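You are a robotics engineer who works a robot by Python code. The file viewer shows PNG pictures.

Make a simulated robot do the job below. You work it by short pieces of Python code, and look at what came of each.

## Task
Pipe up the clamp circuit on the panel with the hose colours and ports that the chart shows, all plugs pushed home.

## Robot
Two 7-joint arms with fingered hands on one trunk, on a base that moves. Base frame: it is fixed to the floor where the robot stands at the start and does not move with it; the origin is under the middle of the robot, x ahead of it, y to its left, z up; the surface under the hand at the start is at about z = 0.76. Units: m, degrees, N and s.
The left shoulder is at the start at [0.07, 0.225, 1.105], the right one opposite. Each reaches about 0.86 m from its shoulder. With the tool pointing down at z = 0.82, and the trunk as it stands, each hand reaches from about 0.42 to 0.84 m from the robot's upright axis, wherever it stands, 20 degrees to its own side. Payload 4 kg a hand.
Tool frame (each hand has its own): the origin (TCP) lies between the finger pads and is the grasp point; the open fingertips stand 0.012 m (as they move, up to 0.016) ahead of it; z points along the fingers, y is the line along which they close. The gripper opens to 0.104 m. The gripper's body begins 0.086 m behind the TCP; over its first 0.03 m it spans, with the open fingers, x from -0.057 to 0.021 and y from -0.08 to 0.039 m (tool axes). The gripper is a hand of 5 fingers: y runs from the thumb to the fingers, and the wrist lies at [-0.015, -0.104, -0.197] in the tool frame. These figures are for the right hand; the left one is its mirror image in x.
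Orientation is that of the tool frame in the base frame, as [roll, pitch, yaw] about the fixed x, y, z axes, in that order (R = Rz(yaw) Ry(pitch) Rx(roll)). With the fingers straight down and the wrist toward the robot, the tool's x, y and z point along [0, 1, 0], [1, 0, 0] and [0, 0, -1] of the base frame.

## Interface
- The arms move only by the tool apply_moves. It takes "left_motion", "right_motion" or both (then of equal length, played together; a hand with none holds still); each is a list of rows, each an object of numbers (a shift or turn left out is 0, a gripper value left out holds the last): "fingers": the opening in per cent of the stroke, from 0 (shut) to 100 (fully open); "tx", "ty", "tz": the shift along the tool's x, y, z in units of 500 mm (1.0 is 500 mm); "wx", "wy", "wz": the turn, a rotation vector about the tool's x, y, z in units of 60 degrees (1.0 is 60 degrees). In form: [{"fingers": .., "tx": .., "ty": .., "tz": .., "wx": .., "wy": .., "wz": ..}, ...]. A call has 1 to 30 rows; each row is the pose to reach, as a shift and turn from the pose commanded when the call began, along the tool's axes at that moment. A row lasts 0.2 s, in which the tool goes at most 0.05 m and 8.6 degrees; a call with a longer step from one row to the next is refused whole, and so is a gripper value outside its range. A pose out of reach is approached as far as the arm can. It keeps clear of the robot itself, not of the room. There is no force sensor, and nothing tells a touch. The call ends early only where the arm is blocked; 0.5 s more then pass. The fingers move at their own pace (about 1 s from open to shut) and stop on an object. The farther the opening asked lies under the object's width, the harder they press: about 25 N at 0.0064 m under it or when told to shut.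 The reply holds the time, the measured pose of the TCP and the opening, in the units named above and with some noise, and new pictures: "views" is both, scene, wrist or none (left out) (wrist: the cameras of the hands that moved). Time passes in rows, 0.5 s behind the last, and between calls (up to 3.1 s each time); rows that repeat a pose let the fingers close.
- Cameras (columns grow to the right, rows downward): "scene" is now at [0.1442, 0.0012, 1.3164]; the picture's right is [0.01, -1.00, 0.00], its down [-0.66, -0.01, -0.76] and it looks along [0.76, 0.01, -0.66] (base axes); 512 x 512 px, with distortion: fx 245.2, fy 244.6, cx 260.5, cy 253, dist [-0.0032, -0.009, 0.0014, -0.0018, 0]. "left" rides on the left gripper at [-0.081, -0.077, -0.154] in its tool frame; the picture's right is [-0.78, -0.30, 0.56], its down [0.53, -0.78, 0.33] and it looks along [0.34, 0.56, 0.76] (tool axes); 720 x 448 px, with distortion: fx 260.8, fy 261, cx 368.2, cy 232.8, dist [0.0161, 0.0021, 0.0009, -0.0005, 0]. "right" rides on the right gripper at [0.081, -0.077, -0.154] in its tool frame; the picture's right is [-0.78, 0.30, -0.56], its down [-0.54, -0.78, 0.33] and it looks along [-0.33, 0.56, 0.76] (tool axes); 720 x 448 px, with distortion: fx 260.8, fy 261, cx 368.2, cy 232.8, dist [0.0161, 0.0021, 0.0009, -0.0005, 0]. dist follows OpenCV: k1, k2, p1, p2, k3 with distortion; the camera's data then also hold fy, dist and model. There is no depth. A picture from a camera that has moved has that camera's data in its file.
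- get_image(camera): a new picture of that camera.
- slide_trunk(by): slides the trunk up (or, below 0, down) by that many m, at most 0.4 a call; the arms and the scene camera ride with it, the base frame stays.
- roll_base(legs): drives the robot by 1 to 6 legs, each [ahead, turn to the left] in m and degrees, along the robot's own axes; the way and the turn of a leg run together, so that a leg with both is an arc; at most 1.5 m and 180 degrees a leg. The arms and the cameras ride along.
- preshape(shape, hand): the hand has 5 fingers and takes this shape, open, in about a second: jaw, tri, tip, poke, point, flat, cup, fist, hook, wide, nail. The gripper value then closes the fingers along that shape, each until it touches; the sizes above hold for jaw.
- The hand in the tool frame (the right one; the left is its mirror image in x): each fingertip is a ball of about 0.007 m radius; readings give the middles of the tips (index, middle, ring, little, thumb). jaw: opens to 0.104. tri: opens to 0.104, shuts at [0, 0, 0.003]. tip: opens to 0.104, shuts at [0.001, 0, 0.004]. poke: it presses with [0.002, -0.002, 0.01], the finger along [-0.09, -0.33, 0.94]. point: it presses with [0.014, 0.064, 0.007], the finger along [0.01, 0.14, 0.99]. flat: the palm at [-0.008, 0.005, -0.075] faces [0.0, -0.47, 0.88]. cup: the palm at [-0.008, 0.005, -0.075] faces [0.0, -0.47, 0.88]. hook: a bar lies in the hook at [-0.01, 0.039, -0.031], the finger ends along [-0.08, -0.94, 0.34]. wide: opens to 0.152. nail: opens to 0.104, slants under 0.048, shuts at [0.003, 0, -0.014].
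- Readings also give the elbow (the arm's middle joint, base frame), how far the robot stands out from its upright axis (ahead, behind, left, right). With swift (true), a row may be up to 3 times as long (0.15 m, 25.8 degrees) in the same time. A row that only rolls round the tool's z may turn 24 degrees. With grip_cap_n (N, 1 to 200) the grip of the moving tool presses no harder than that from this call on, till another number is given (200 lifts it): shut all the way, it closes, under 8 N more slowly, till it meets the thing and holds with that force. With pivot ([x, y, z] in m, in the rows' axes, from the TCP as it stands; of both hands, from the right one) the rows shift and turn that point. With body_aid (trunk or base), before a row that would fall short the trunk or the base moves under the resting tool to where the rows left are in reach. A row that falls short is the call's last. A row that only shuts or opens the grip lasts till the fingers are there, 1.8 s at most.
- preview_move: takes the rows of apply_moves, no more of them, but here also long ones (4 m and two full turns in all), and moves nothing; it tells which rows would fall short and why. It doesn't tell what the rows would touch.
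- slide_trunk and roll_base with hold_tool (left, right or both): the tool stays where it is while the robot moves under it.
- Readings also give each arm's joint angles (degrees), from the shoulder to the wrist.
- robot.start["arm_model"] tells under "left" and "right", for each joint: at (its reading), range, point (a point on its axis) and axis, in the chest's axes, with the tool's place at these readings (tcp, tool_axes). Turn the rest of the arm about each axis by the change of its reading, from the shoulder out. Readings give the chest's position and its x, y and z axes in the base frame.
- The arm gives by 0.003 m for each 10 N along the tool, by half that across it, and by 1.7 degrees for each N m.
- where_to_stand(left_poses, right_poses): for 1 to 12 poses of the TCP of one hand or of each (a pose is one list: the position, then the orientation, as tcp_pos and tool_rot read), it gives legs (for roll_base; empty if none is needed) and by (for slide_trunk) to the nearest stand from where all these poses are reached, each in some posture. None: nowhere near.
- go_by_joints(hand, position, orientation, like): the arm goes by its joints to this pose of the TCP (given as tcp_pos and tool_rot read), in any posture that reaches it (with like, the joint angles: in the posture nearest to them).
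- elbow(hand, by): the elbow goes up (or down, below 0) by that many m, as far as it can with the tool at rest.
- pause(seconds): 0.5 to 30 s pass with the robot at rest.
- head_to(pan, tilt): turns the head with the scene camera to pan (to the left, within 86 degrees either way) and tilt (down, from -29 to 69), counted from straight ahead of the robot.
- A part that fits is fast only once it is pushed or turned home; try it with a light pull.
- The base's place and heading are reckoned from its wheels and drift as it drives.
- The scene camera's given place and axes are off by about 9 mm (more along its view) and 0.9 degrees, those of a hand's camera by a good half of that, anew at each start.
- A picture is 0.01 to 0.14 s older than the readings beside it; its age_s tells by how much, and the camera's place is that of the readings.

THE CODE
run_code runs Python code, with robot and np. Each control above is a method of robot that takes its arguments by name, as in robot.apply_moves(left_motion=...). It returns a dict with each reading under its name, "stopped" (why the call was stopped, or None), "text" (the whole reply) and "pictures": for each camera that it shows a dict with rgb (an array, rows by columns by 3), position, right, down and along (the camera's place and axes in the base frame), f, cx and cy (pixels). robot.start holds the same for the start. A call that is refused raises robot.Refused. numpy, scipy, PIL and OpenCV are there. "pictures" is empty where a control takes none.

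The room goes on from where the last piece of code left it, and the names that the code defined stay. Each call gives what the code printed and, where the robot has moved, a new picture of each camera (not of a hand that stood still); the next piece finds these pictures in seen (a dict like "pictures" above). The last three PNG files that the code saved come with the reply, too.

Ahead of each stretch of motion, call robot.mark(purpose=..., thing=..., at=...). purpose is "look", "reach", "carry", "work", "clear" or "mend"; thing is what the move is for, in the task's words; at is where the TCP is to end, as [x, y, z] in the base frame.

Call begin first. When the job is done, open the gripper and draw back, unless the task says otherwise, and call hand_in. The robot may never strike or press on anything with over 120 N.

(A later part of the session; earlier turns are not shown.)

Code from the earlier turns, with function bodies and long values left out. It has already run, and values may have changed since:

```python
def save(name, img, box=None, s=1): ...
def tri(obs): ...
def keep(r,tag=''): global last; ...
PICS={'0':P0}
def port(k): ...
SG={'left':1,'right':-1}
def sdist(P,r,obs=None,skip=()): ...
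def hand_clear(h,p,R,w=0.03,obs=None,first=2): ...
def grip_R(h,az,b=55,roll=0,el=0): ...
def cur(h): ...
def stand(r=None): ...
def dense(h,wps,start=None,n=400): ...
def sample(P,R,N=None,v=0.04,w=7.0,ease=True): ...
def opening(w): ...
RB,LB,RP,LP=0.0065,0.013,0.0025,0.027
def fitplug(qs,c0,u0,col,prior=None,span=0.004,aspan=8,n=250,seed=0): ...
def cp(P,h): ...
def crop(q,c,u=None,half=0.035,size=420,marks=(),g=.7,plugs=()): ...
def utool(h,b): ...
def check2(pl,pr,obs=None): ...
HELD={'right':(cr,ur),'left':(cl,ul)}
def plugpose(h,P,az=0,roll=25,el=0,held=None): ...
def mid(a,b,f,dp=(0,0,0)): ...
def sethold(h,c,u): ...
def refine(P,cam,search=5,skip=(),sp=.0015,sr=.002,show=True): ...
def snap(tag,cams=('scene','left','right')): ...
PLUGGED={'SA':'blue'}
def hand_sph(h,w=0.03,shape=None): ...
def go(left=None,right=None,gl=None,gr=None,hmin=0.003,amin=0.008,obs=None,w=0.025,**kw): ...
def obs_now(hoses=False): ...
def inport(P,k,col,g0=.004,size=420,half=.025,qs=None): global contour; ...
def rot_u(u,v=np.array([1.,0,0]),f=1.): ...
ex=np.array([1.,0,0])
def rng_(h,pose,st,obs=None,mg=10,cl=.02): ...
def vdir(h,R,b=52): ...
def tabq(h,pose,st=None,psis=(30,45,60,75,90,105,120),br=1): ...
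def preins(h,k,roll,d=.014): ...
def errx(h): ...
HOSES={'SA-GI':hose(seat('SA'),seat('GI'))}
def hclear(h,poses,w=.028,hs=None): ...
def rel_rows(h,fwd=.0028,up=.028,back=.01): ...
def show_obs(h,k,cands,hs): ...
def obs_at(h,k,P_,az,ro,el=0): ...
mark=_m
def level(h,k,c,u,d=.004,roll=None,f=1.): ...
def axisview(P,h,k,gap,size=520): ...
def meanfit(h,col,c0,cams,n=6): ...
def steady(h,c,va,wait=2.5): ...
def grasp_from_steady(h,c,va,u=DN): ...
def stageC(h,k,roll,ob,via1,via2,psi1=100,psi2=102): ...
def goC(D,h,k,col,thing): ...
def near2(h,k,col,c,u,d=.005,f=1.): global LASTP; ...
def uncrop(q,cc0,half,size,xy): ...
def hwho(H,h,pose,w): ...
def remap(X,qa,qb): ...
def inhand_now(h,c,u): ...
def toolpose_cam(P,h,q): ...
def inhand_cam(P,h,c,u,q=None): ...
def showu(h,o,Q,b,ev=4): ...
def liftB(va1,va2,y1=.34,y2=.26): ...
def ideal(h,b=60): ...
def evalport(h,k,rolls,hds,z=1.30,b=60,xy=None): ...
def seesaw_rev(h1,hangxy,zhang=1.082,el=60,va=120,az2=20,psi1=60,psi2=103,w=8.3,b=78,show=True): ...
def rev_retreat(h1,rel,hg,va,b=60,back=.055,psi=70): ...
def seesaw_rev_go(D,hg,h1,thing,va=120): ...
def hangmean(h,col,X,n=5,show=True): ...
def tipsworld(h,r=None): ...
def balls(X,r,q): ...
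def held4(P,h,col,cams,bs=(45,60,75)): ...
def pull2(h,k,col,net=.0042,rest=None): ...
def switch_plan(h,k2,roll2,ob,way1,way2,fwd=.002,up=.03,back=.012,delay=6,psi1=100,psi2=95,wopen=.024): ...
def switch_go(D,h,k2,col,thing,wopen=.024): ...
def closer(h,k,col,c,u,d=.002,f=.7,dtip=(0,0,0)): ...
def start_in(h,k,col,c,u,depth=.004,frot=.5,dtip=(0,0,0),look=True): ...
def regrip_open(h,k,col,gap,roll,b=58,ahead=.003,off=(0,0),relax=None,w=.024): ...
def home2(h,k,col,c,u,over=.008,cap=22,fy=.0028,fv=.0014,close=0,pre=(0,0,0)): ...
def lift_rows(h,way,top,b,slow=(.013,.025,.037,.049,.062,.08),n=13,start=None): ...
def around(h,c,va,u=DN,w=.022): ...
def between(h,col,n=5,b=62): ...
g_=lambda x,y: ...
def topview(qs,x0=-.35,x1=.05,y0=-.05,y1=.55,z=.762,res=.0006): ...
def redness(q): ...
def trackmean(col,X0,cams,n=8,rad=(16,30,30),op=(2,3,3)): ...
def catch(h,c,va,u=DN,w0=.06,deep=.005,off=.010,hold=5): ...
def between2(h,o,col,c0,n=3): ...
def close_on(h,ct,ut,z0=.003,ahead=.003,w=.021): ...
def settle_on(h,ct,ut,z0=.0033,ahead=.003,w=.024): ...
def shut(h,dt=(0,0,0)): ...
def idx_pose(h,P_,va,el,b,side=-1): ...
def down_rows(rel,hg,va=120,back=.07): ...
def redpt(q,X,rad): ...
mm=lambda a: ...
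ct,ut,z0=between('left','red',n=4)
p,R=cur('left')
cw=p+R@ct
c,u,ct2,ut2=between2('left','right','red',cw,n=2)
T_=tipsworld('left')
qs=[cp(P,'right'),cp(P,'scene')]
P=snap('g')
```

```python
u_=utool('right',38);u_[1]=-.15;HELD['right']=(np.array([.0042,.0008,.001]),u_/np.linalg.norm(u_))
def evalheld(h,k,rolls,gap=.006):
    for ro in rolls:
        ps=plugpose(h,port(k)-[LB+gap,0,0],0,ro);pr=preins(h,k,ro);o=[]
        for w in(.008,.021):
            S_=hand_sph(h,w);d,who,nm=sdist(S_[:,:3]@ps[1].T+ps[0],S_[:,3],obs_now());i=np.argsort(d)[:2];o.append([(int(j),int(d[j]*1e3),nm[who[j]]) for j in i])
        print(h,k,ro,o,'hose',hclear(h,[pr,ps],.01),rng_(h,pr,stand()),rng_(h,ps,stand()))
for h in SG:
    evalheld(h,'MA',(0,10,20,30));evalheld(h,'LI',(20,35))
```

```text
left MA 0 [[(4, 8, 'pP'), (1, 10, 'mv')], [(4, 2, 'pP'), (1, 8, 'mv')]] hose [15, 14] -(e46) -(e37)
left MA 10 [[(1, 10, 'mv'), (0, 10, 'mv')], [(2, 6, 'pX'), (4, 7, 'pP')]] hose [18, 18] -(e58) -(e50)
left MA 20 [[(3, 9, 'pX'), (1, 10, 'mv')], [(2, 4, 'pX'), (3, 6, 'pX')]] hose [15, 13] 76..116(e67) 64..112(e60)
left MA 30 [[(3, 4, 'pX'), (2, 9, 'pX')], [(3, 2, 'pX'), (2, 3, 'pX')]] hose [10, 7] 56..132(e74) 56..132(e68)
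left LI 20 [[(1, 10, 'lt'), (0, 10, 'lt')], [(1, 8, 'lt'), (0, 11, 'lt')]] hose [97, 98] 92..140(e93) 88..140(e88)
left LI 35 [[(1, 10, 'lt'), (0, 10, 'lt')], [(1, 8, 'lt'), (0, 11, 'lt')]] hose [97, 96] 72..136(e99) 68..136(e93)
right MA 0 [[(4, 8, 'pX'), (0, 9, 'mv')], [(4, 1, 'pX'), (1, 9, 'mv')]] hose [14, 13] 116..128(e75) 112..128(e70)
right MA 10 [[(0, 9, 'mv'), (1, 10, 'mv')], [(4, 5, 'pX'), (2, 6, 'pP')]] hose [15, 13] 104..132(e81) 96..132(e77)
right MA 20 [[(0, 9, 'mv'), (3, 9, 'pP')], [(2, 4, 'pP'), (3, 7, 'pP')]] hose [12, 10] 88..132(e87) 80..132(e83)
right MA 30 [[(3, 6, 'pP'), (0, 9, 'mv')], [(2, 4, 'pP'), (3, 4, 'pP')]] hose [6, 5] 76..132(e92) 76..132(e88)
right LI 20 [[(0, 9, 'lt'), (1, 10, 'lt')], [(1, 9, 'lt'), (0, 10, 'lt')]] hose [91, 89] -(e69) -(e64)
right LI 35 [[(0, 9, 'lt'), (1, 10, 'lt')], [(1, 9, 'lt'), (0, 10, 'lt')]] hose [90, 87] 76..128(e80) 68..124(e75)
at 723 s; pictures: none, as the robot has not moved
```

```python
show_obs('left','MA',[([-.115,.175,.02],29,48,0),([-.115,.175,.035],29,52,0)],list(HOSES.values()))
ob=obs_at('left','MA',[-.115,.175,.025],29,50)
D=stageC('right','MA',21,ob,[np.array([-.12,-.01,1.36]),np.array([-.095,-.052,1.1])],[np.array([-.145,.135,1.04])],psi1=98,psi2=100)
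print(hclear('right',D['right'],.013));tabq('right',D['right'][-1],psis=(75,90,105))
```

```text
[-0.115, 0.175, 0.02] 29 48 0 d 0.33 elev 36 graze 18 [553. 318.] hand 64 hose 90 [  88.   53. -115.  115. -123.   41.  -18.] 12..120(e115)
[-0.115, 0.175, 0.035] 29 52 0 d 0.35 elev 37 graze 16 [534. 305.] hand 74 hose 103 [  90.   54. -115.  114. -115.   39.  -23.] 8..120(e114)
way (np.float64(0.0764596503983226), 0, 0.01)
way (np.float64(0.043139405947140275), 0, 0.01)
left n 20 min mg 44 arm 129 hand 43 minq6 49 end q [  70.   56.  -93.  114. -120.   49.  -28.]
right n 20 min mg 9 arm 73 hand 43 minq6 55 end q [  66.   10.  -95.   88. -151.  106.   25.]
sep 85
0 dist 0.424 ends 0.389 low 1.110 xmin -0.188 clear L 9 R -1 room 122 chart
2 dist 0.394 ends 0.364 low 1.100 xmin -0.216 clear L 8 R 2 room 114 chart
4 dist 0.361 ends 0.337 low 1.086 xmin -0.234 clear L 9 R 2 room 105 chart
6 dist 0.325 ends 0.309 low 1.072 xmin -0.247 clear L 10 R 2 room 90 chart
8 dist 0.289 ends 0.281 low 1.058 xmin -0.252 clear L 12 R 2 room 67 chart
10 dist 0.256 ends 0.256 low 1.043 xmin -0.253 clear L 13 R 3 room 38 chart
12 dist 0.227 ends 0.234 low 1.025 xmin -0.252 clear L 14 R 3 room 8 chart
14 dist 0.204 ends 0.215 low 0.987 xmin -0.248 clear L 15 R 2 room 25 chart
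16 dist 0.193 ends 0.205 low 0.942 xmin -0.234 clear L 15 R 1 room 54 gs03
18 dist 0.191 ends 0.201 low 0.903 xmin -0.217 clear L 16 R 1 room 48 pP
19 dist 0.191 ends 0.201 low 0.895 xmin -0.212 clear L 16 R 0 room 47 pX
101 10
[476, 460, 439, 416, 390, 364, 338, 308, 278, 249, 218, 188, 159, 128, 97, 67, 40, 22, 12, 10]
  psi 75 [  63.   10.  -92.   88. -155.  108.   22.] arm 72 Ez 1.155
  psi 90 [  71.    9. -102.   88. -144.  103.   30.] arm 76 Ez 1.194
  psi 105 [  82.    5. -115.   88. -132.   96.   39.] arm 81 Ez 1.247
at 723 s; pictures: none, as the robot has not moved
```

```python
r=goC(D,'right','MA','red','red plug to main valve A')
if r is not None:
    c,u=r;P=PICS['m1'];_=inhand_cam(P,'right',c,u,q=refine(P,'right',show=False))
```

```text
left at [-0.115   0.127   0.9879] err [ 1.6  0.  -0.8] [ 0.2  0.1 -0.2] q [  80.   55. -104.  114. -119.   44.  -25.] psi 99 arm 132 chart w 0.0003 z 1.303 t 727.3
right at [-0.0442 -0.0458  0.9608] err [-0.2 -0.7  0.1] [ 0.2  0.  -0.1] q [  76.    8. -108.   88. -138.  100.   34.] psi 96 arm 79 chart w 0.0030 z 1.303 t 727.3
right MA MB Y FO shift [-0.7 -2.  -0.5] [ 0.08  0.05 -0.03] res 0.18
left LO LI MA MB Y FO shift [-0.5 -0.3 -0.7] [ 0.11  0.05 -0.05] res 0.31
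tip-port mm [-14.7  -2.8  -0.2] az 0.0 el -0.0 vs held [-0.7 -2.8 -0.2] [61.0, 50.0]
in hand [4.8 1.6 1. ] z0 -5.2 b 38.0 yaw -8.7 tips(i,m,t) s [ 3.2 -7.3 -0.4] v [  1.8 -12.1  -6.7] y [ 10.5   4.3 -10.7] hand-cmd [-1.  -1.9 -0.4]
at 727 s; pictures: scene, right, left, a.png
```

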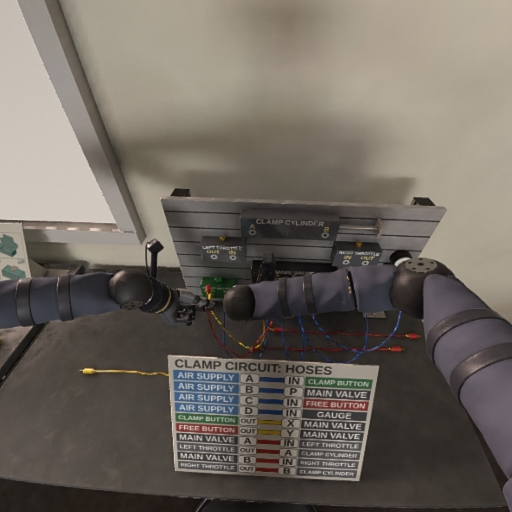

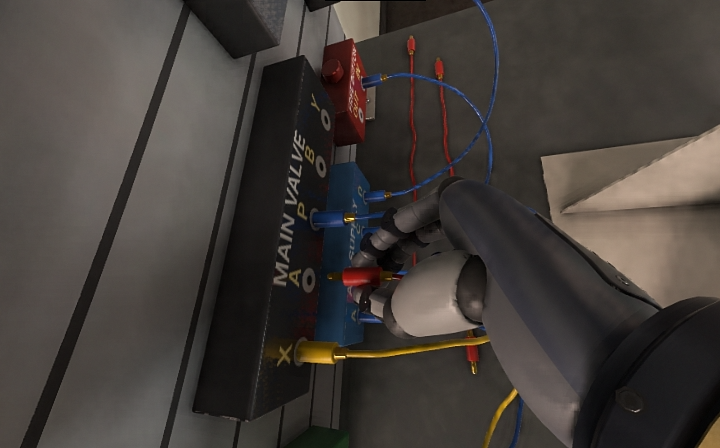

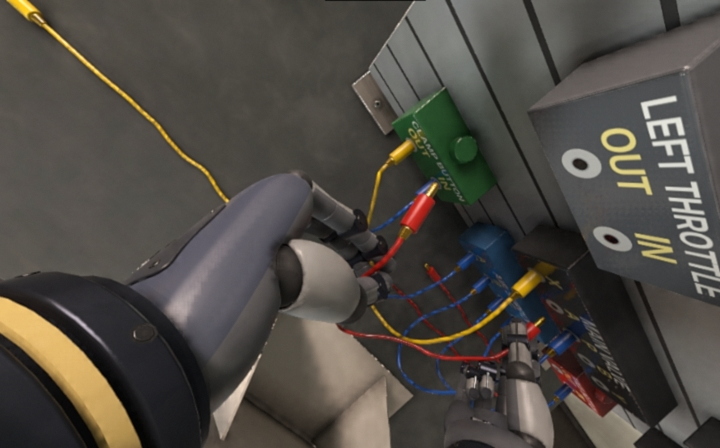

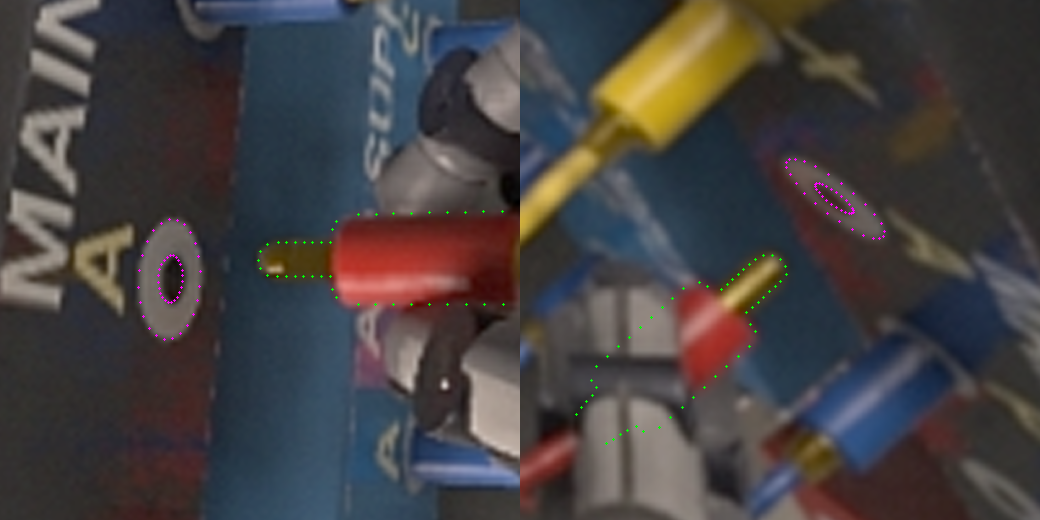

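```python
print(last['left_fingertips'])
K=port('MA');r=near2('right','MA','red',c,u,d=.004)
if r is not None: c,u=r
```

```text
[[-0.009, 0.0034, 0.0036], [0.0079, 0.0035, 0.0042], [0.0248, -0.0055, -0.0611], [0.0361, -0.0073, -0.0672], [-0.0001, -0.0067, 0.0022]]
right at [-0.0335 -0.043   0.961 ] err [ 0.4 -0.8 -0.6] [ 0.2  0.  -0.1] q [  76.    7. -108.   85. -138.   98.   33.] psi 96 arm 85 chart w 0.0030 z 1.302 t 728.5
track [ 0.5  1.  -0.2] ncc 0.99
track [0.4 0.1 0. ] ncc 0.97
ball-port mm [-6.2  0.3 -1.2] az -0.2 el -1.3 [53.0, 40.0]
at 729 s; pictures: scene, right, a.png
```

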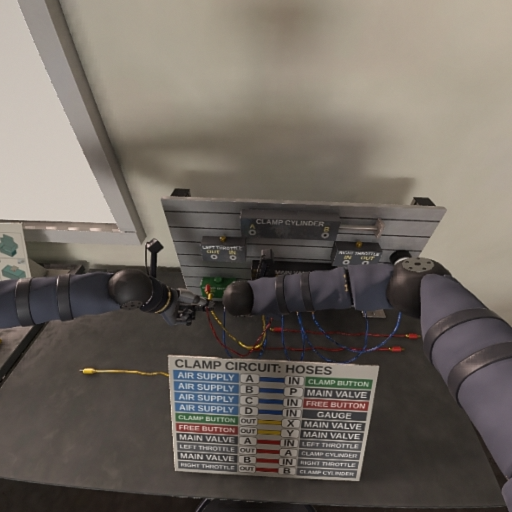

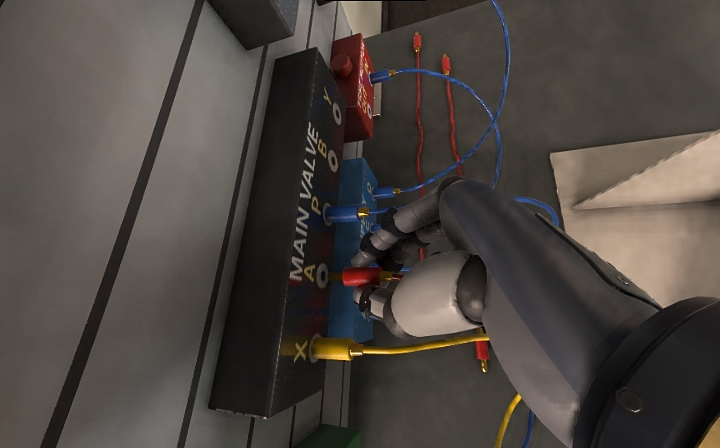

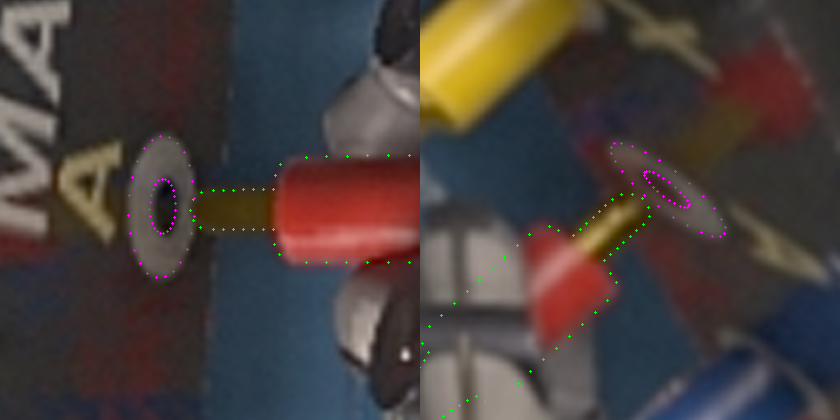

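```python
def start_in(h,k,col,c,u,depth=.004,frot=.5,dtip=(0,0,0),lead=.0015):
    sethold(h,c+np.array(dtip),u);R=rot_u(u,f=frot)@cur(h)[1];ct,ut=HELD[h];uu=R@ut;rows=[];d0=(c+LP*u-port(k))[0];ty=R[:,1]*[0,1,1]
    for d in[x for x in(-.003,-.001,.001,.0025,.005,.0078) if d0+.0008<x<depth-.001]+[depth]:
        f=np.clip((d-.0005)/.007,0,1);w=uu*(1-f)+ex*f;rows.append((port(k)+d*ex-LP*w-R@ct-ty*lead*np.clip((d-.004)/.006,0,1),R))
    ok=go(**{h:rows,'g'+h[0]:0},hmin=-.003,w=.01)
    P=snap('e');c,u,im=inport(P,k,col,g0=.017-depth);save('a.png',axisview(P,h,k,max(0,port(k)[0]-c[0]-LB)));inhand_cam(P,h,c,u);return c,u
c,u=start_in('right','MA','red',c,u,depth=.0105,frot=.6,dtip=(0,0,-.0002))
```

```text
right at [-0.0192 -0.0419  0.9624] err [-1.6 -1.4 -0.5] [ 0.3  0.1 -0.2] q [  77.    6. -108.   83. -138.   97.   32.] psi 96 arm 92 chart w 0.0031 z 1.302 t 730.2
track [-0.2  0.5  0.1] ncc 0.96
track [0.2 0.1 0. ] ncc 0.94
MA gap 6.3 az -1.6 el -2.7 centre off [0.6 1. ] [41.0, 16.0]
track [-0.2  0.5  0.1] ncc 0.96
track [0.2 0.  0. ] ncc 0.94
track [-0.2  0.5  0.1] ncc 0.96
track [0.2 0.1 0.1] ncc 0.94
in hand [4.3 1.8 0.1] z0 -5.9 b 35.7 yaw -6.0 tips(i,m,t) s [ 4.5 -5.5  0.1] v [  1.2 -12.6  -7.2] y [11.1  3.  -9.9] hand-cmd [-2.4 -2.3 -0.9]
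at 730 s; pictures: scene, right, a.png
```

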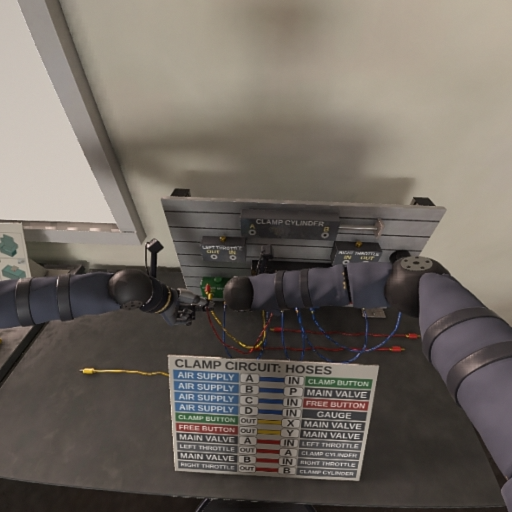

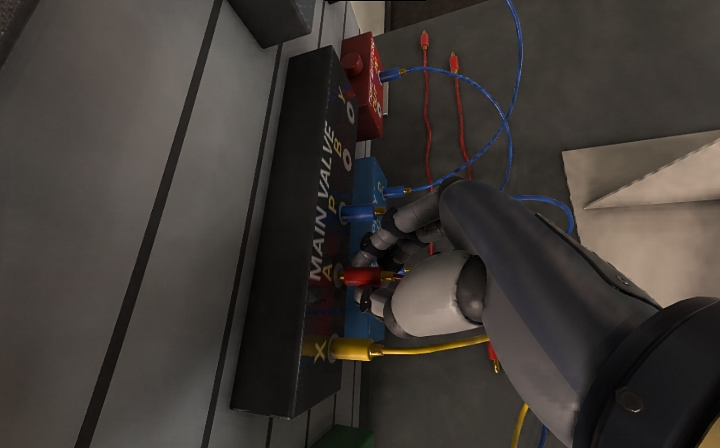

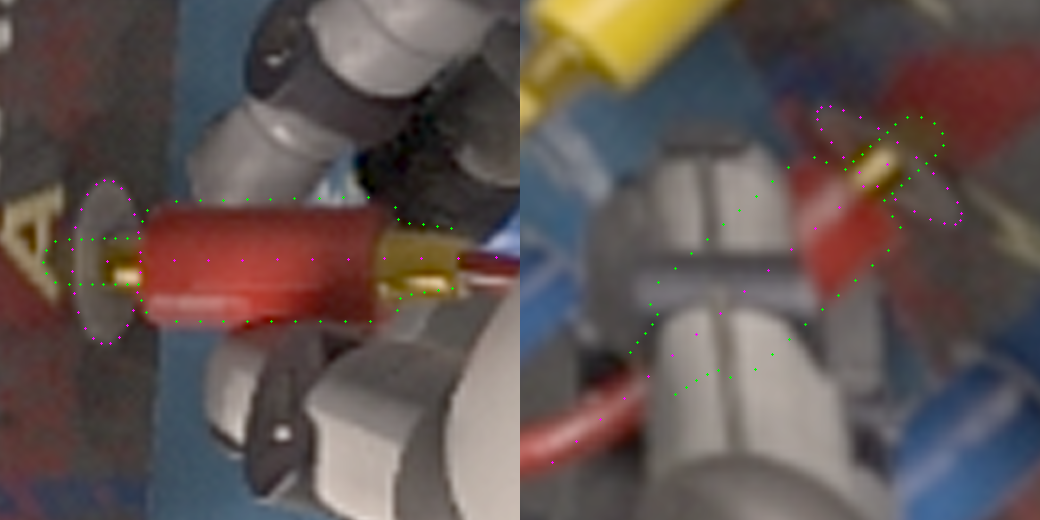

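```python
c,u,ct,ut=regrip_open('right','MA','red',.0063,12,b=57,ahead=.0027,off=(.0012,0),w=.021)
```

```text
right at [-0.024  -0.0474  0.9658] err [-0.4 -0.4 -0.1] [ 0.2  0.1 -0.2] q [  81.    9. -107.   83. -128.   94.    8.] psi 99 arm 115 cyl w 0.0211 z 1.302 t 732.0
track [0.8 0.8 0. ] ncc 0.72
track [ 0.3  0.2 -0.1] ncc 0.90
MA gap 7.1 az -2.1 el 1.9 centre off [ 0.8 -0.7] [47.0, 26.0]
track [0.8 0.8 0. ] ncc 0.72
track [ 0.3  0.2 -0.1] ncc 0.90
in hand [ 1.7 -0.7  5.1] z0 4.2 b 59.4 yaw 1.5 tips(i,m,t) s [ 5.7 -8.3 -2.7] v [ 5.1 -3.3  0.9] y [ 18.2  18.8 -18.1] hand-cmd [-0.3 -1.2 -0.5]
at 732 s; pictures: scene, right, a.png
```

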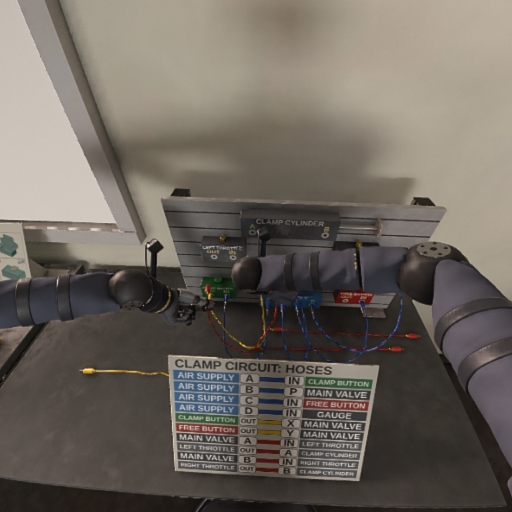

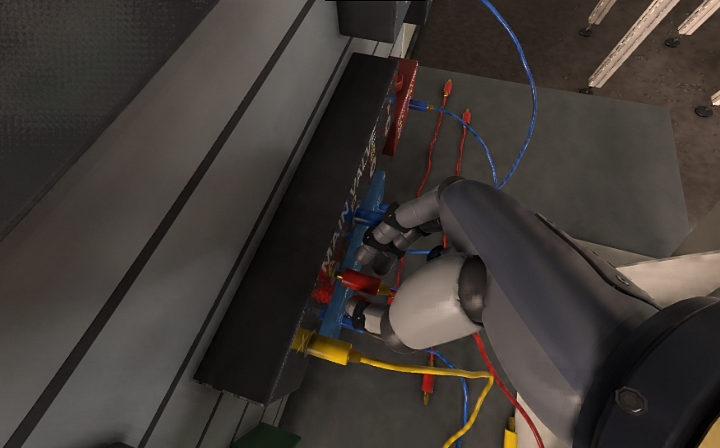

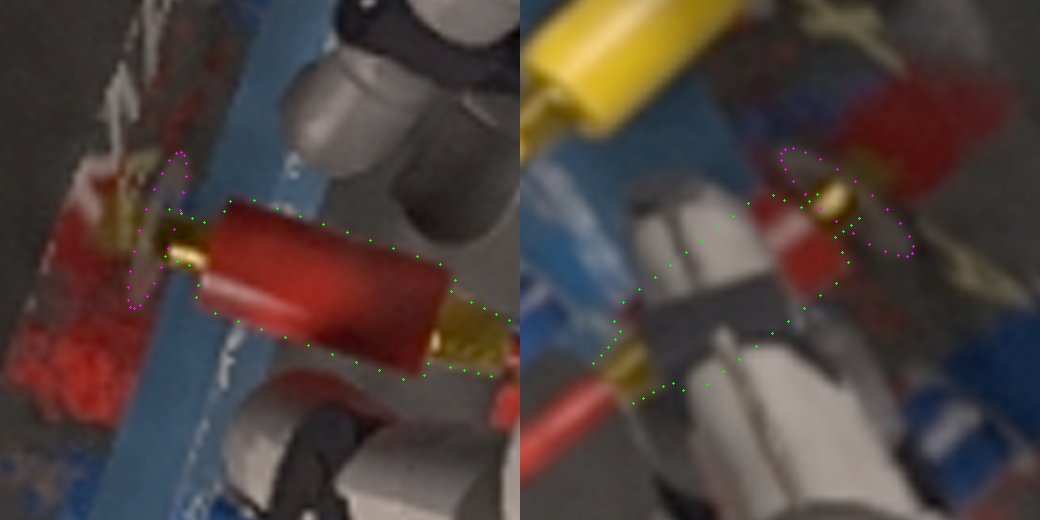

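```python
def grip_home(h,k,col,c,u,ct,ut,z0=.003,ahead=.003,over=.0075,fy=.0021,fv=.0012,cap=22,w=.021):
    p,R=cur(h);d=R@(ct-np.array([0,-.0004,z0])-ahead*ut);d=np.clip(d,-.003,.003);t=(p+d,R)
    mark('work','push %s plug home'%col,p+[.014,0,0])
    ok=go(**{h:[t]*4,'g'+h[0]:[opening(w),0,0,0]},hmin=-.006,grip_cap_n=12,w=.013);ft=np.array(last[h+'_fingertips']);print('gaps',(ft[:2,1]-ft[4,1])*1e3)
    if ok and min(ft[0,1],ft[1,1])-ft[4,1]>.019: return home2(h,k,col,c,u,over=over,fy=fy,fv=fv,cap=cap)
    print('GRIP?');return c,u
c,u=grip_home('right','MA','red',c,u,ct,ut)
```

```text
right at [-0.0244 -0.0468  0.9649] err [-0.  -0.9  0.3] [ 0.2 -0.  -0.3] q [  81.    9. -107.   83. -128.   94.    8.] psi 99 arm 115 cyl w 0.0055 z 1.302 t 733.9
gaps [22.2 22.9]
right at [-0.0098 -0.0453  0.9649] err [-8.2 -3.8  1.4] [ 0.1  0.4 -0.5] q [  81.    8. -107.   80. -127.   93.    6.] psi 99 arm 109 cyl w 0.0043 z 1.304 t 735.2
track [ 0.5  1.8 -0.6] ncc 0.59
track [ 0.6  0.4 -0.3] ncc 0.86
MA gap 0.7 az -0.2 el 2.5 centre off [ 0.3 -0.8] [18.0, 14.0]
track [ 0.5  1.8 -0.6] ncc 0.59
track [ 0.6  0.4 -0.3] ncc 0.86
track [ 0.5  1.8 -0.6] ncc 0.59
track [ 0.6  0.4 -0.3] ncc 0.86
in hand [ 1.3 -0.5  5. ] z0 4.2 b 59.8 yaw -0.7 tips(i,m,t) s [  7.7 -10.4  -2.1] v [ 5.  -4.5  0.5] y [  9.4   9.4 -11.5] hand-cmd [-7.7 -3.6  0.5]
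at 735 s; pictures: scene, right, a.png
```

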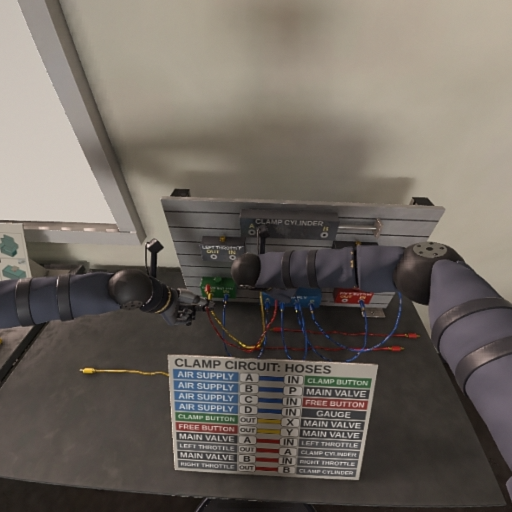

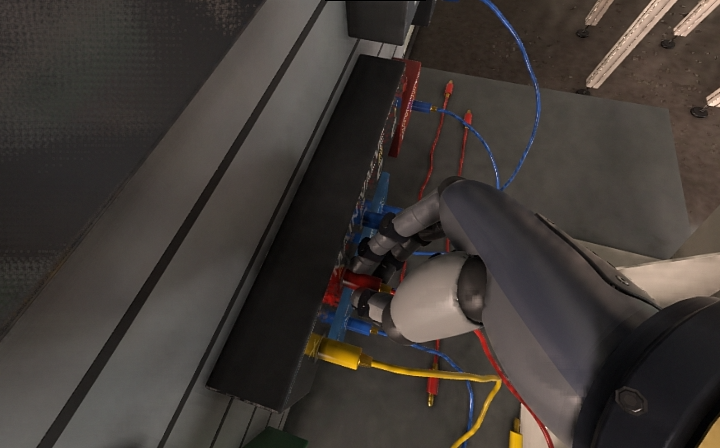

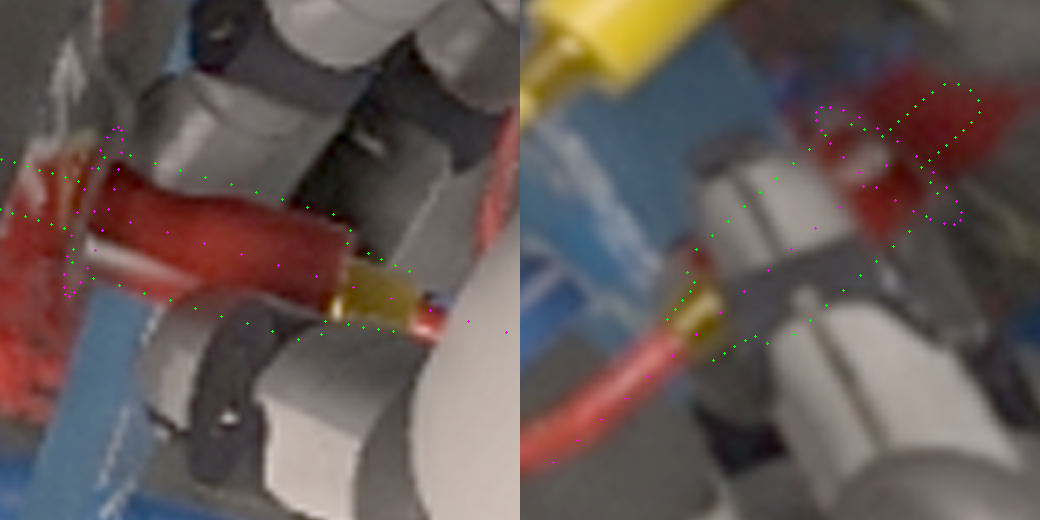

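```python
c,u=pull2('right','MA','red',net=.004,rest=(-.0002,-.001,0))
```

```text
right at [-0.0226 -0.0481  0.9659] err [ 4.8 -0.3  0.1] [ 0.3 -0.3 -0.1] q [  81.    9. -107.   82. -128.   94.    7.] psi 99 arm 109 cyl w 0.0057 z 1.303 t 736.1
track [ 0.6  1.8 -0.4] ncc 0.64
track [-0.5  0.2 -0. ] ncc 0.88
MA gap 0.7 az -0.3 el 2.0 centre off [ 0.4 -0.7] [17.0, 13.0]
track [ 0.6  1.8 -0.4] ncc 0.64
track [-0.5  0.2 -0.1] ncc 0.88
at 736 s; pictures: scene, left, a.png
```

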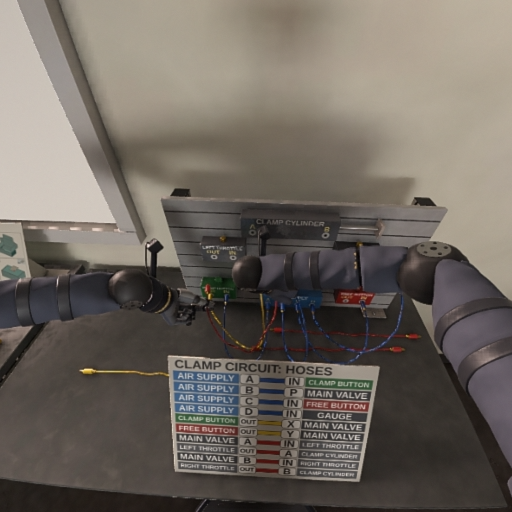

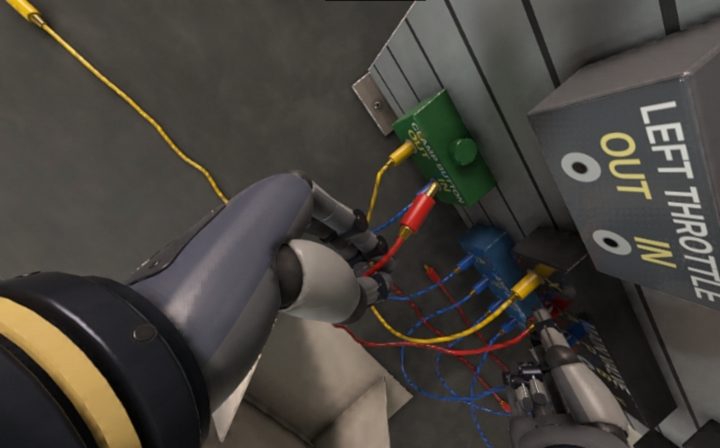

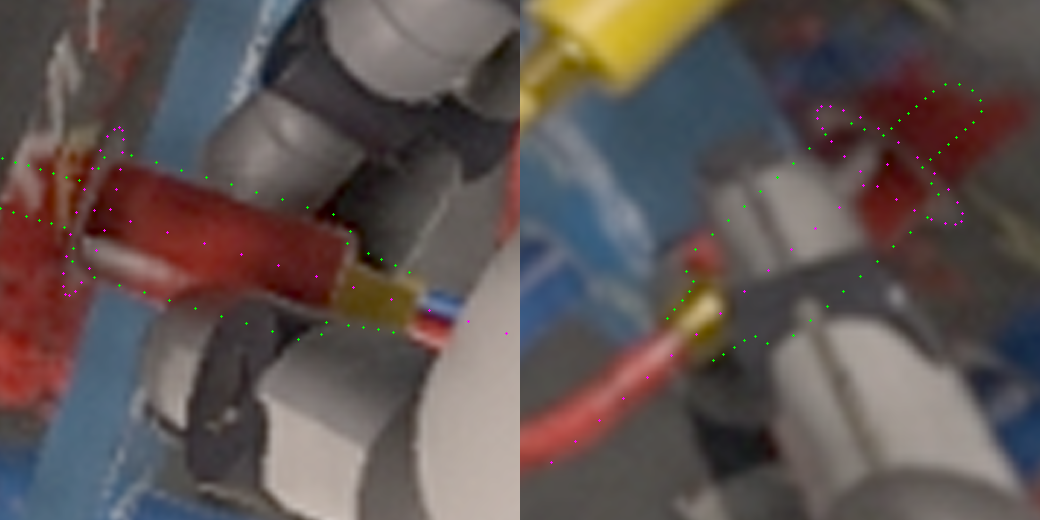

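```python
PLUGGED['MA']='red';P=snap('g');ql,qs,qr=[cp(P,x) for x in('left','scene','right')]
X,e=tri([(ql,[418,212]),(qs,[208,292])]);print(X,e)
p,R=cur('left');u0=R@utool('left',62);best=None
for du in([0,0,0],[0,.6,0],[0,.6,.4],[0,.3,-.3]):
    uu=u0+np.array(du);uu/=np.linalg.norm(uu);c,u,s=fitplug([ql,qs],X,uu,'red',aspan=25,span=.006,n=300);print(c.round(4),u.round(2),s)
    if best is None or sum(s)>best[0]: best=(sum(s),c,u)
_,c,u=best;print('tool',R.T@(c-p),R.T@u,R.T@(c-.021*u-p))
save('a.png',np.hstack([crop(q,c-.02*u,half=.07,size=600,plugs=[(c,u)]) for q in(ql,qs)]))
```

```text
[-0.063   0.1396  0.9773] [0.0038, 0.0038]
[-0.0645  0.1432  0.9913] [ 0.95  0.2  -0.24] [np.float64(80.0), np.float64(60.0)]
[-0.0645  0.1432  0.9913] [ 0.95  0.2  -0.24] [np.float64(80.0), np.float64(60.0)]
[-0.0645  0.1432  0.9913] [ 0.95  0.2  -0.24] [np.float64(80.0), np.float64(60.0)]
[-0.0645  0.1432  0.9913] [ 0.95  0.2  -0.24] [np.float64(80.0), np.float64(60.0)]
tool [-0.0482  0.0222 -0.0027] [-0.7817  0.5948  0.1877] [-0.0318  0.0097 -0.0066]
at 736 s; pictures: a.png
```

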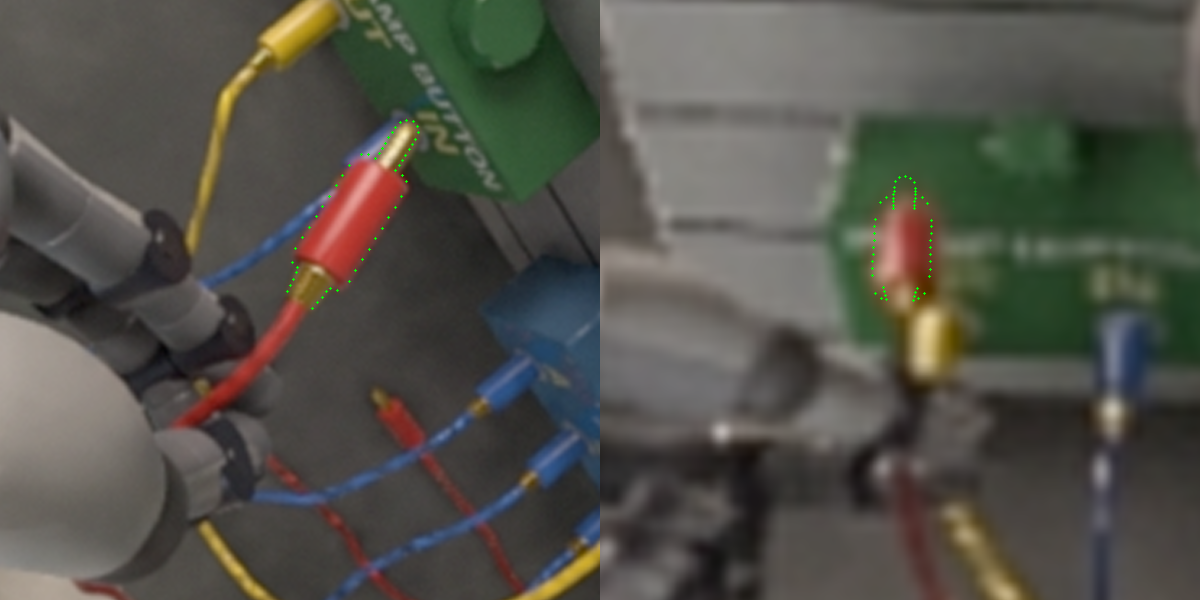

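```python
pL,RL=cur('left');cT,uT=RL.T@(c-pL),RL.T@u
def handhand(pl,pr,wl,wr):
    A=hand_sph('left',wl);B=hand_sph('right',wr);a=A[:,:3]@pl[1].T+pl[0];b_=B[:,:3]@pr[1].T+pr[0];d=np.linalg.norm(a[:,None]-b_[None],axis=2)-A[:,3][:,None]-B[:,3][None];i,j=np.unravel_index(d.argmin(),d.shape);return int(d.min()*1e3),int(i),int(j)
def tri_on(h,c,u,roll,b,ahead=.003,z0=.0036):
    az=np.degrees(np.arctan2(u[1],u[0]));el=np.degrees(np.arcsin(u[2]));R=grip_R(h,az,b,roll,el);return (c-ahead*u-R@np.array([0,0,z0]),R)
for b_ in(58,66,74,82):
    print(b_,[(ro,handhand((pL,RL),tri_on('right',c,u,ro,b_),.0,.022)) for ro in(30,45,60,75,90,105,120)])
```

```text
58 [(30, (3, 4, 14)), (45, (4, 4, 14)), (60, (5, 4, 14)), (75, (3, 1, 12)), (90, (0, 1, 12)), (105, (-4, 1, 12)), (120, (-7, 1, 12))]
66 [(30, (11, 4, 14)), (45, (12, 4, 14)), (60, (9, 0, 7)), (75, (6, 0, 7)), (90, (5, 0, 7)), (105, (1, 1, 12)), (120, (-1, 6, 11))]
74 [(30, (15, 0, 6)), (45, (14, 0, 6)), (60, (12, 0, 7)), (75, (9, 0, 7)), (90, (7, 0, 7)), (105, (7, 0, 7)), (120, (4, 6, 11))]
82 [(30, (15, 0, 6)), (45, (14, 0, 6)), (60, (13, 0, 6)), (75, (12, 2, 6)), (90, (10, 2, 6)), (105, (8, 2, 6)), (120, (7, 2, 6))]
at 736 s; pictures: none, as the robot has not moved
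```

```python
dL=np.array([-.035,-.05,.068]);tL=(pL+dL,RL);c1=c+dL
g=tri_on('right',c1,u,40,66);pre=(g[0]+.04*vdir('right',g[1],66),g[1])
n0,w1=rel_rows('right',.005,.035,.012)
dr=dense('right',[w1,(np.array([-.075,-.02,1.075]),mid(w1,pre,.45)[1]),pre],start=n0);A=[n0]*3+sample(*dr,v=.03);n=len(A)
D={'right':A,'left':sample(*dense('left',[tL]),N=n)};check2(D['left'],D['right'])
print([handhand(a,b_,0,.03)[0] for a,b_ in zip(D['left'],D['right'])],[int(1e3*hand_clear('right',*x,.022,obs_now())[0]) for x in A],hclear('right',A,.022))
print(hand_clear('right',*g,.022,obs_now()),rng_('right',g,stand()));evalport('right','LI',(35,45),(2,),b=62)
```

```text
left n 13 min mg 38 arm 133 hand 53 minq6 44 end q [  93.   51. -109.  126. -119.   52.   -9.]
right n 13 min mg 19 arm 109 hand 6 minq6 81 end q [ 97.  10. -98.  86. -87.  81. -10.]
sep 41
[106, 101, 94, 94, 101, 119, 123, 112, 94, 76, 61, 46, 39] [2, 2, 2, 3, 13, 33, 55, 69, 70, 73, 75, 73, 71] [9, 9, 9, 10, 22, 43, 68, 93, 102, 107, 115, 121, 124]
(np.float64(0.06256594419898742), 'cyl', np.int64(22)) 64..148(e85)
right LI roll 35 [(4, 13, 'lt'), (7, 20, 'lt')] open 72 hose [85, 83] [(2, '60..144(e84)', '52..144(e77)')]
right LI roll 45 [(4, 13, 'lt'), (7, 20, 'lt')] open 66 hose [79, 76] [(2, '40..144(e90)', '40..140(e83)')]
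at 736 s; pictures: none, as the robot has not moved
```

```python
mark('mend','take over the red plug that slipped in the left hand',g[0])
ok=go(left=D['left'],right=D['right'],gl=0,gr=[opening(.021)]*6+[opening(.03)],hmin=-.003,w=.018,grip_cap_n=6)
P=snap('g');qs=[cp(P,x) for x in('right','left','scene')]
c,u,s=fitplug(qs[:2],c1,u,'red',aspan=20,span=.008,n=400);print(c,u,s,c-c1)
save('a.png',np.hstack([crop(q,c,u,half=.04,size=420) for q in qs]))
```

```text
left at [-0.15    0.077   1.0559] err [0.1 0.3 0.4] [ 0.2  0.2 -0.1] q [  85.   52.  -99.  126. -119.   57.  -13.] psi 94 arm 175 chart w 0.0003 z 1.305 t 739.1
right at [-0.0901  0.0668  1.0925] err [0.4 1.1 1.3] [-0.1  0.   0. ] q [ 87.  10. -84.  85. -98.  92. -11.] psi 84 arm 150 cyl w 0.0294 z 1.305 t 739.1
[-0.1005  0.093   1.059 ] [ 0.9603  0.2443 -0.1347] [np.float64(59.0), np.float64(87.0)] [-0.001  -0.0002 -0.0002]
at 739 s; pictures: scene, right, left, a.png
```

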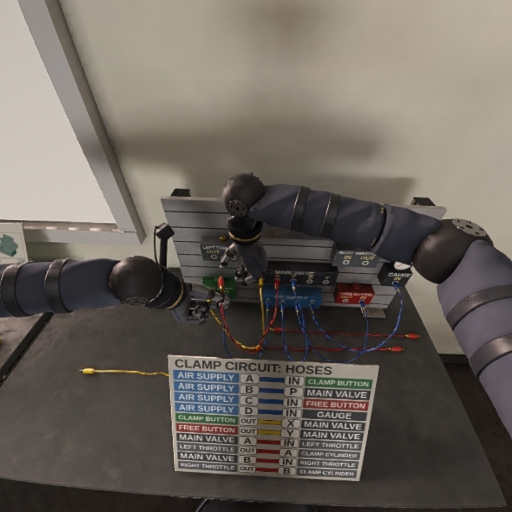

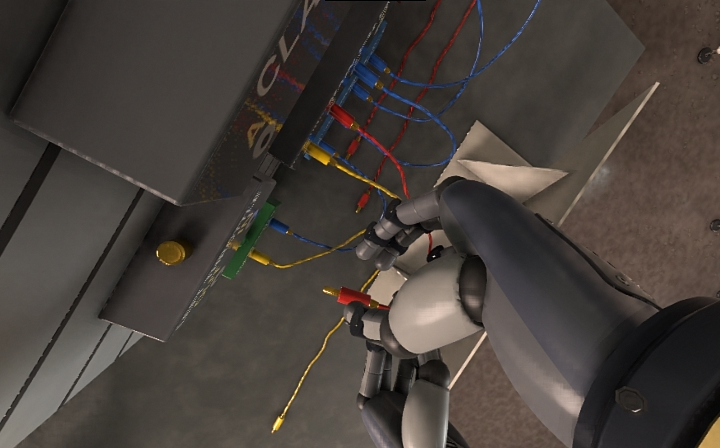

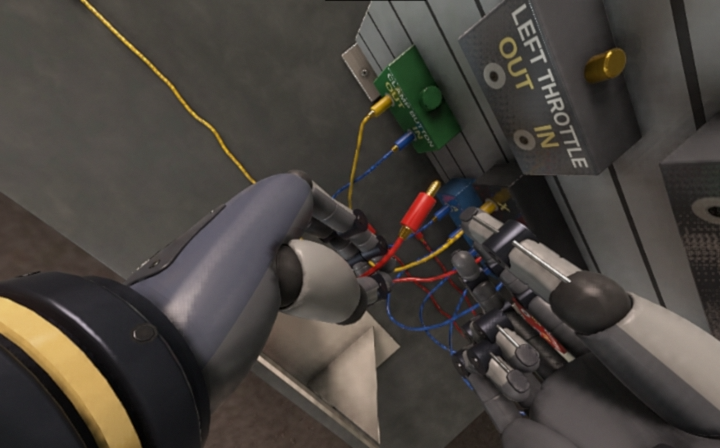

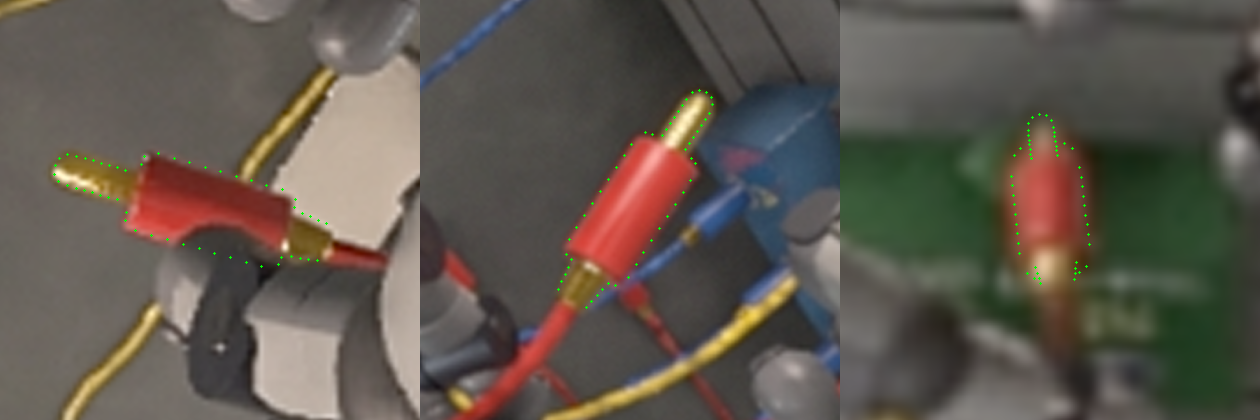

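```python
g=tri_on('right',c,u,40,65);e=errx('right');g=(g[0]-.6*e,g[1]);p0=cur('right');print(handhand(cur('left'),g,0,.024))
ok=go(right=[mid(p0,g,f) for f in(.2,.5,.78,.94,1)],gr=opening(.024),smin=.004,w=.024)
def between3(h,cams,col,c0,u0):
    P=snap('g');qs=[cp(P,x) for x in cams];c,u,s=fitplug(qs,c0,u0,col,aspan=6,span=.003,n=200);pt,Rt=toolpose_cam(P,h,qs[0]);ct=Rt.T@(c-pt);ut=Rt.T@u
    print(c.round(4),(ct*1e3).round(1),'z0 %.1f b %.1f yaw %.1f'%((ct[2]-ct[0]*ut[2]/ut[0])*1e3,np.degrees(np.arctan2(abs(ut[0]),ut[2])),np.degrees(np.arcsin(ut[1]))),[float(x) for x in s])
    save('a.png',np.hstack([crop(q,c,u,size=420,half=.035) for q in qs]));return c,u,ct,ut
c,u,ct,ut=between3('right',('right','left','scene'),'red',c,u)
```

```text
(9, 4, 14)
GATE arms 1
[-0.1004  0.0937  1.0601] [-14.5  -0.3  41. ] z0 46.9 b 68.0 yaw -2.5 [60.0, 81.0, 72.0]
at 739 s; pictures: a.png
```

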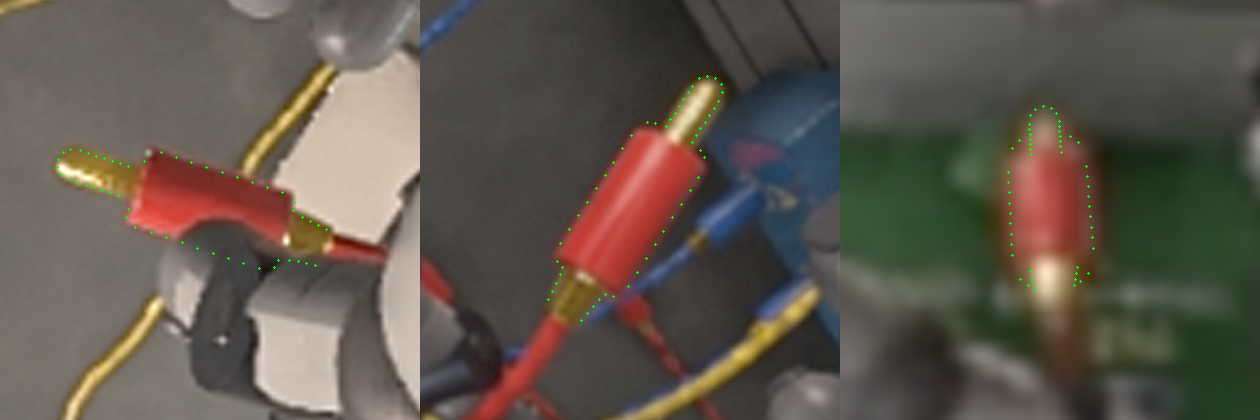

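```python
g=tri_on('right',c,u,38,67);g=(g[0]-.5*e,g[1]);print(handhand(cur('left'),g,0,.024))
ok=go(right=[mid(p0,g,f) for f in(.2,.5,.78,.94,1)],gr=opening(.024),smin=-.004,w=.024)
c,u,ct,ut=between3('right',('right','left'),'red',c,u)
```

```text
(11, 4, 14)
right at [-0.1038  0.0903  1.0628] err [ 0.4 -0.5  0.3] [ 0.2 -0.   0.1] q [  85.    7.  -88.   86. -103.   90.   -8.] psi 85 arm 147 cyl w 0.0250 z 1.305 t 740.6
[-0.1006  0.0934  1.0597] [ 3. -1.  5.] z0 3.8 b 67.1 yaw 1.2 [69.0, 50.0]
at 741 s; pictures: scene, right, a.png
```

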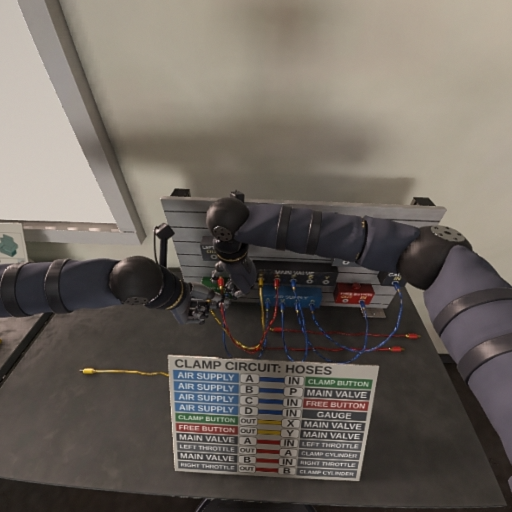

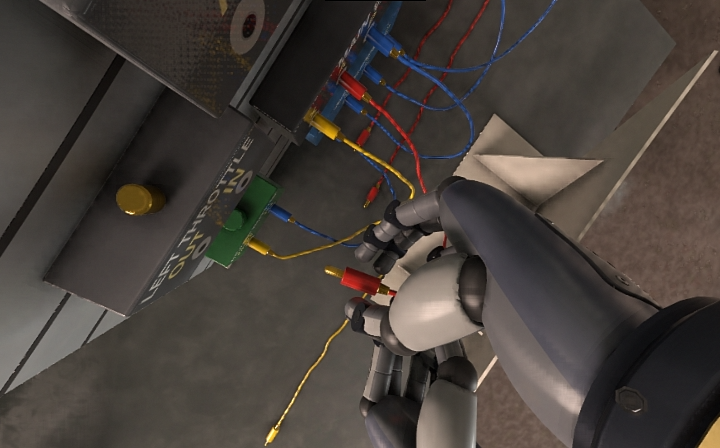

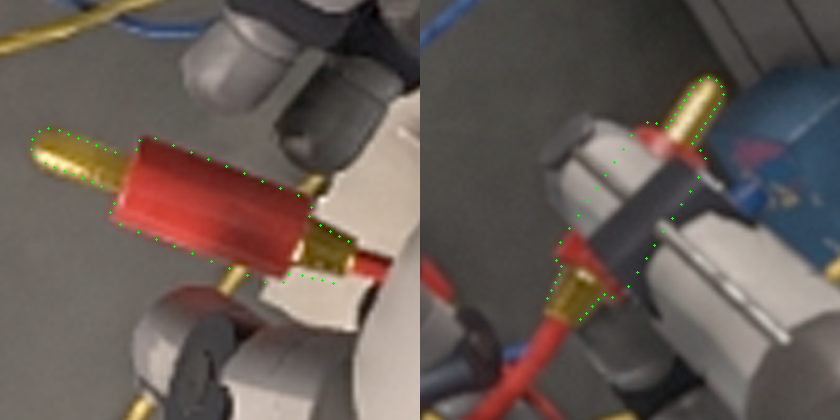

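```python
p,R=cur('right');t=(p+R@np.array([0,-.0005,0]),R)
ok=go(right=[t]*5,gr=0,grip_cap_n=5,smin=-.004);ft=np.array(last['right_fingertips']);print((ft[:2,1]-ft[4,1])*1e3)
c,u,ct,ut=between3('right',('right','left'),'red',c,u)
```

```text
right at [-0.1039  0.0907  1.0631] err [ 0.8 -1.1  1.2] [0.1 0.  0.1] q [  85.    7.  -88.   86. -102.   90.   -8.] psi 85 arm 147 cyl w 0.0000 z 1.305 t 742.7
[ 9.3 11.1]
[-0.0962  0.0903  1.0534] [6.1 6.5 8.9] z0 5.6 b 61.6 yaw 5.1 [1.0, 6.0]
at 743 s; pictures: scene, right, a.png
```

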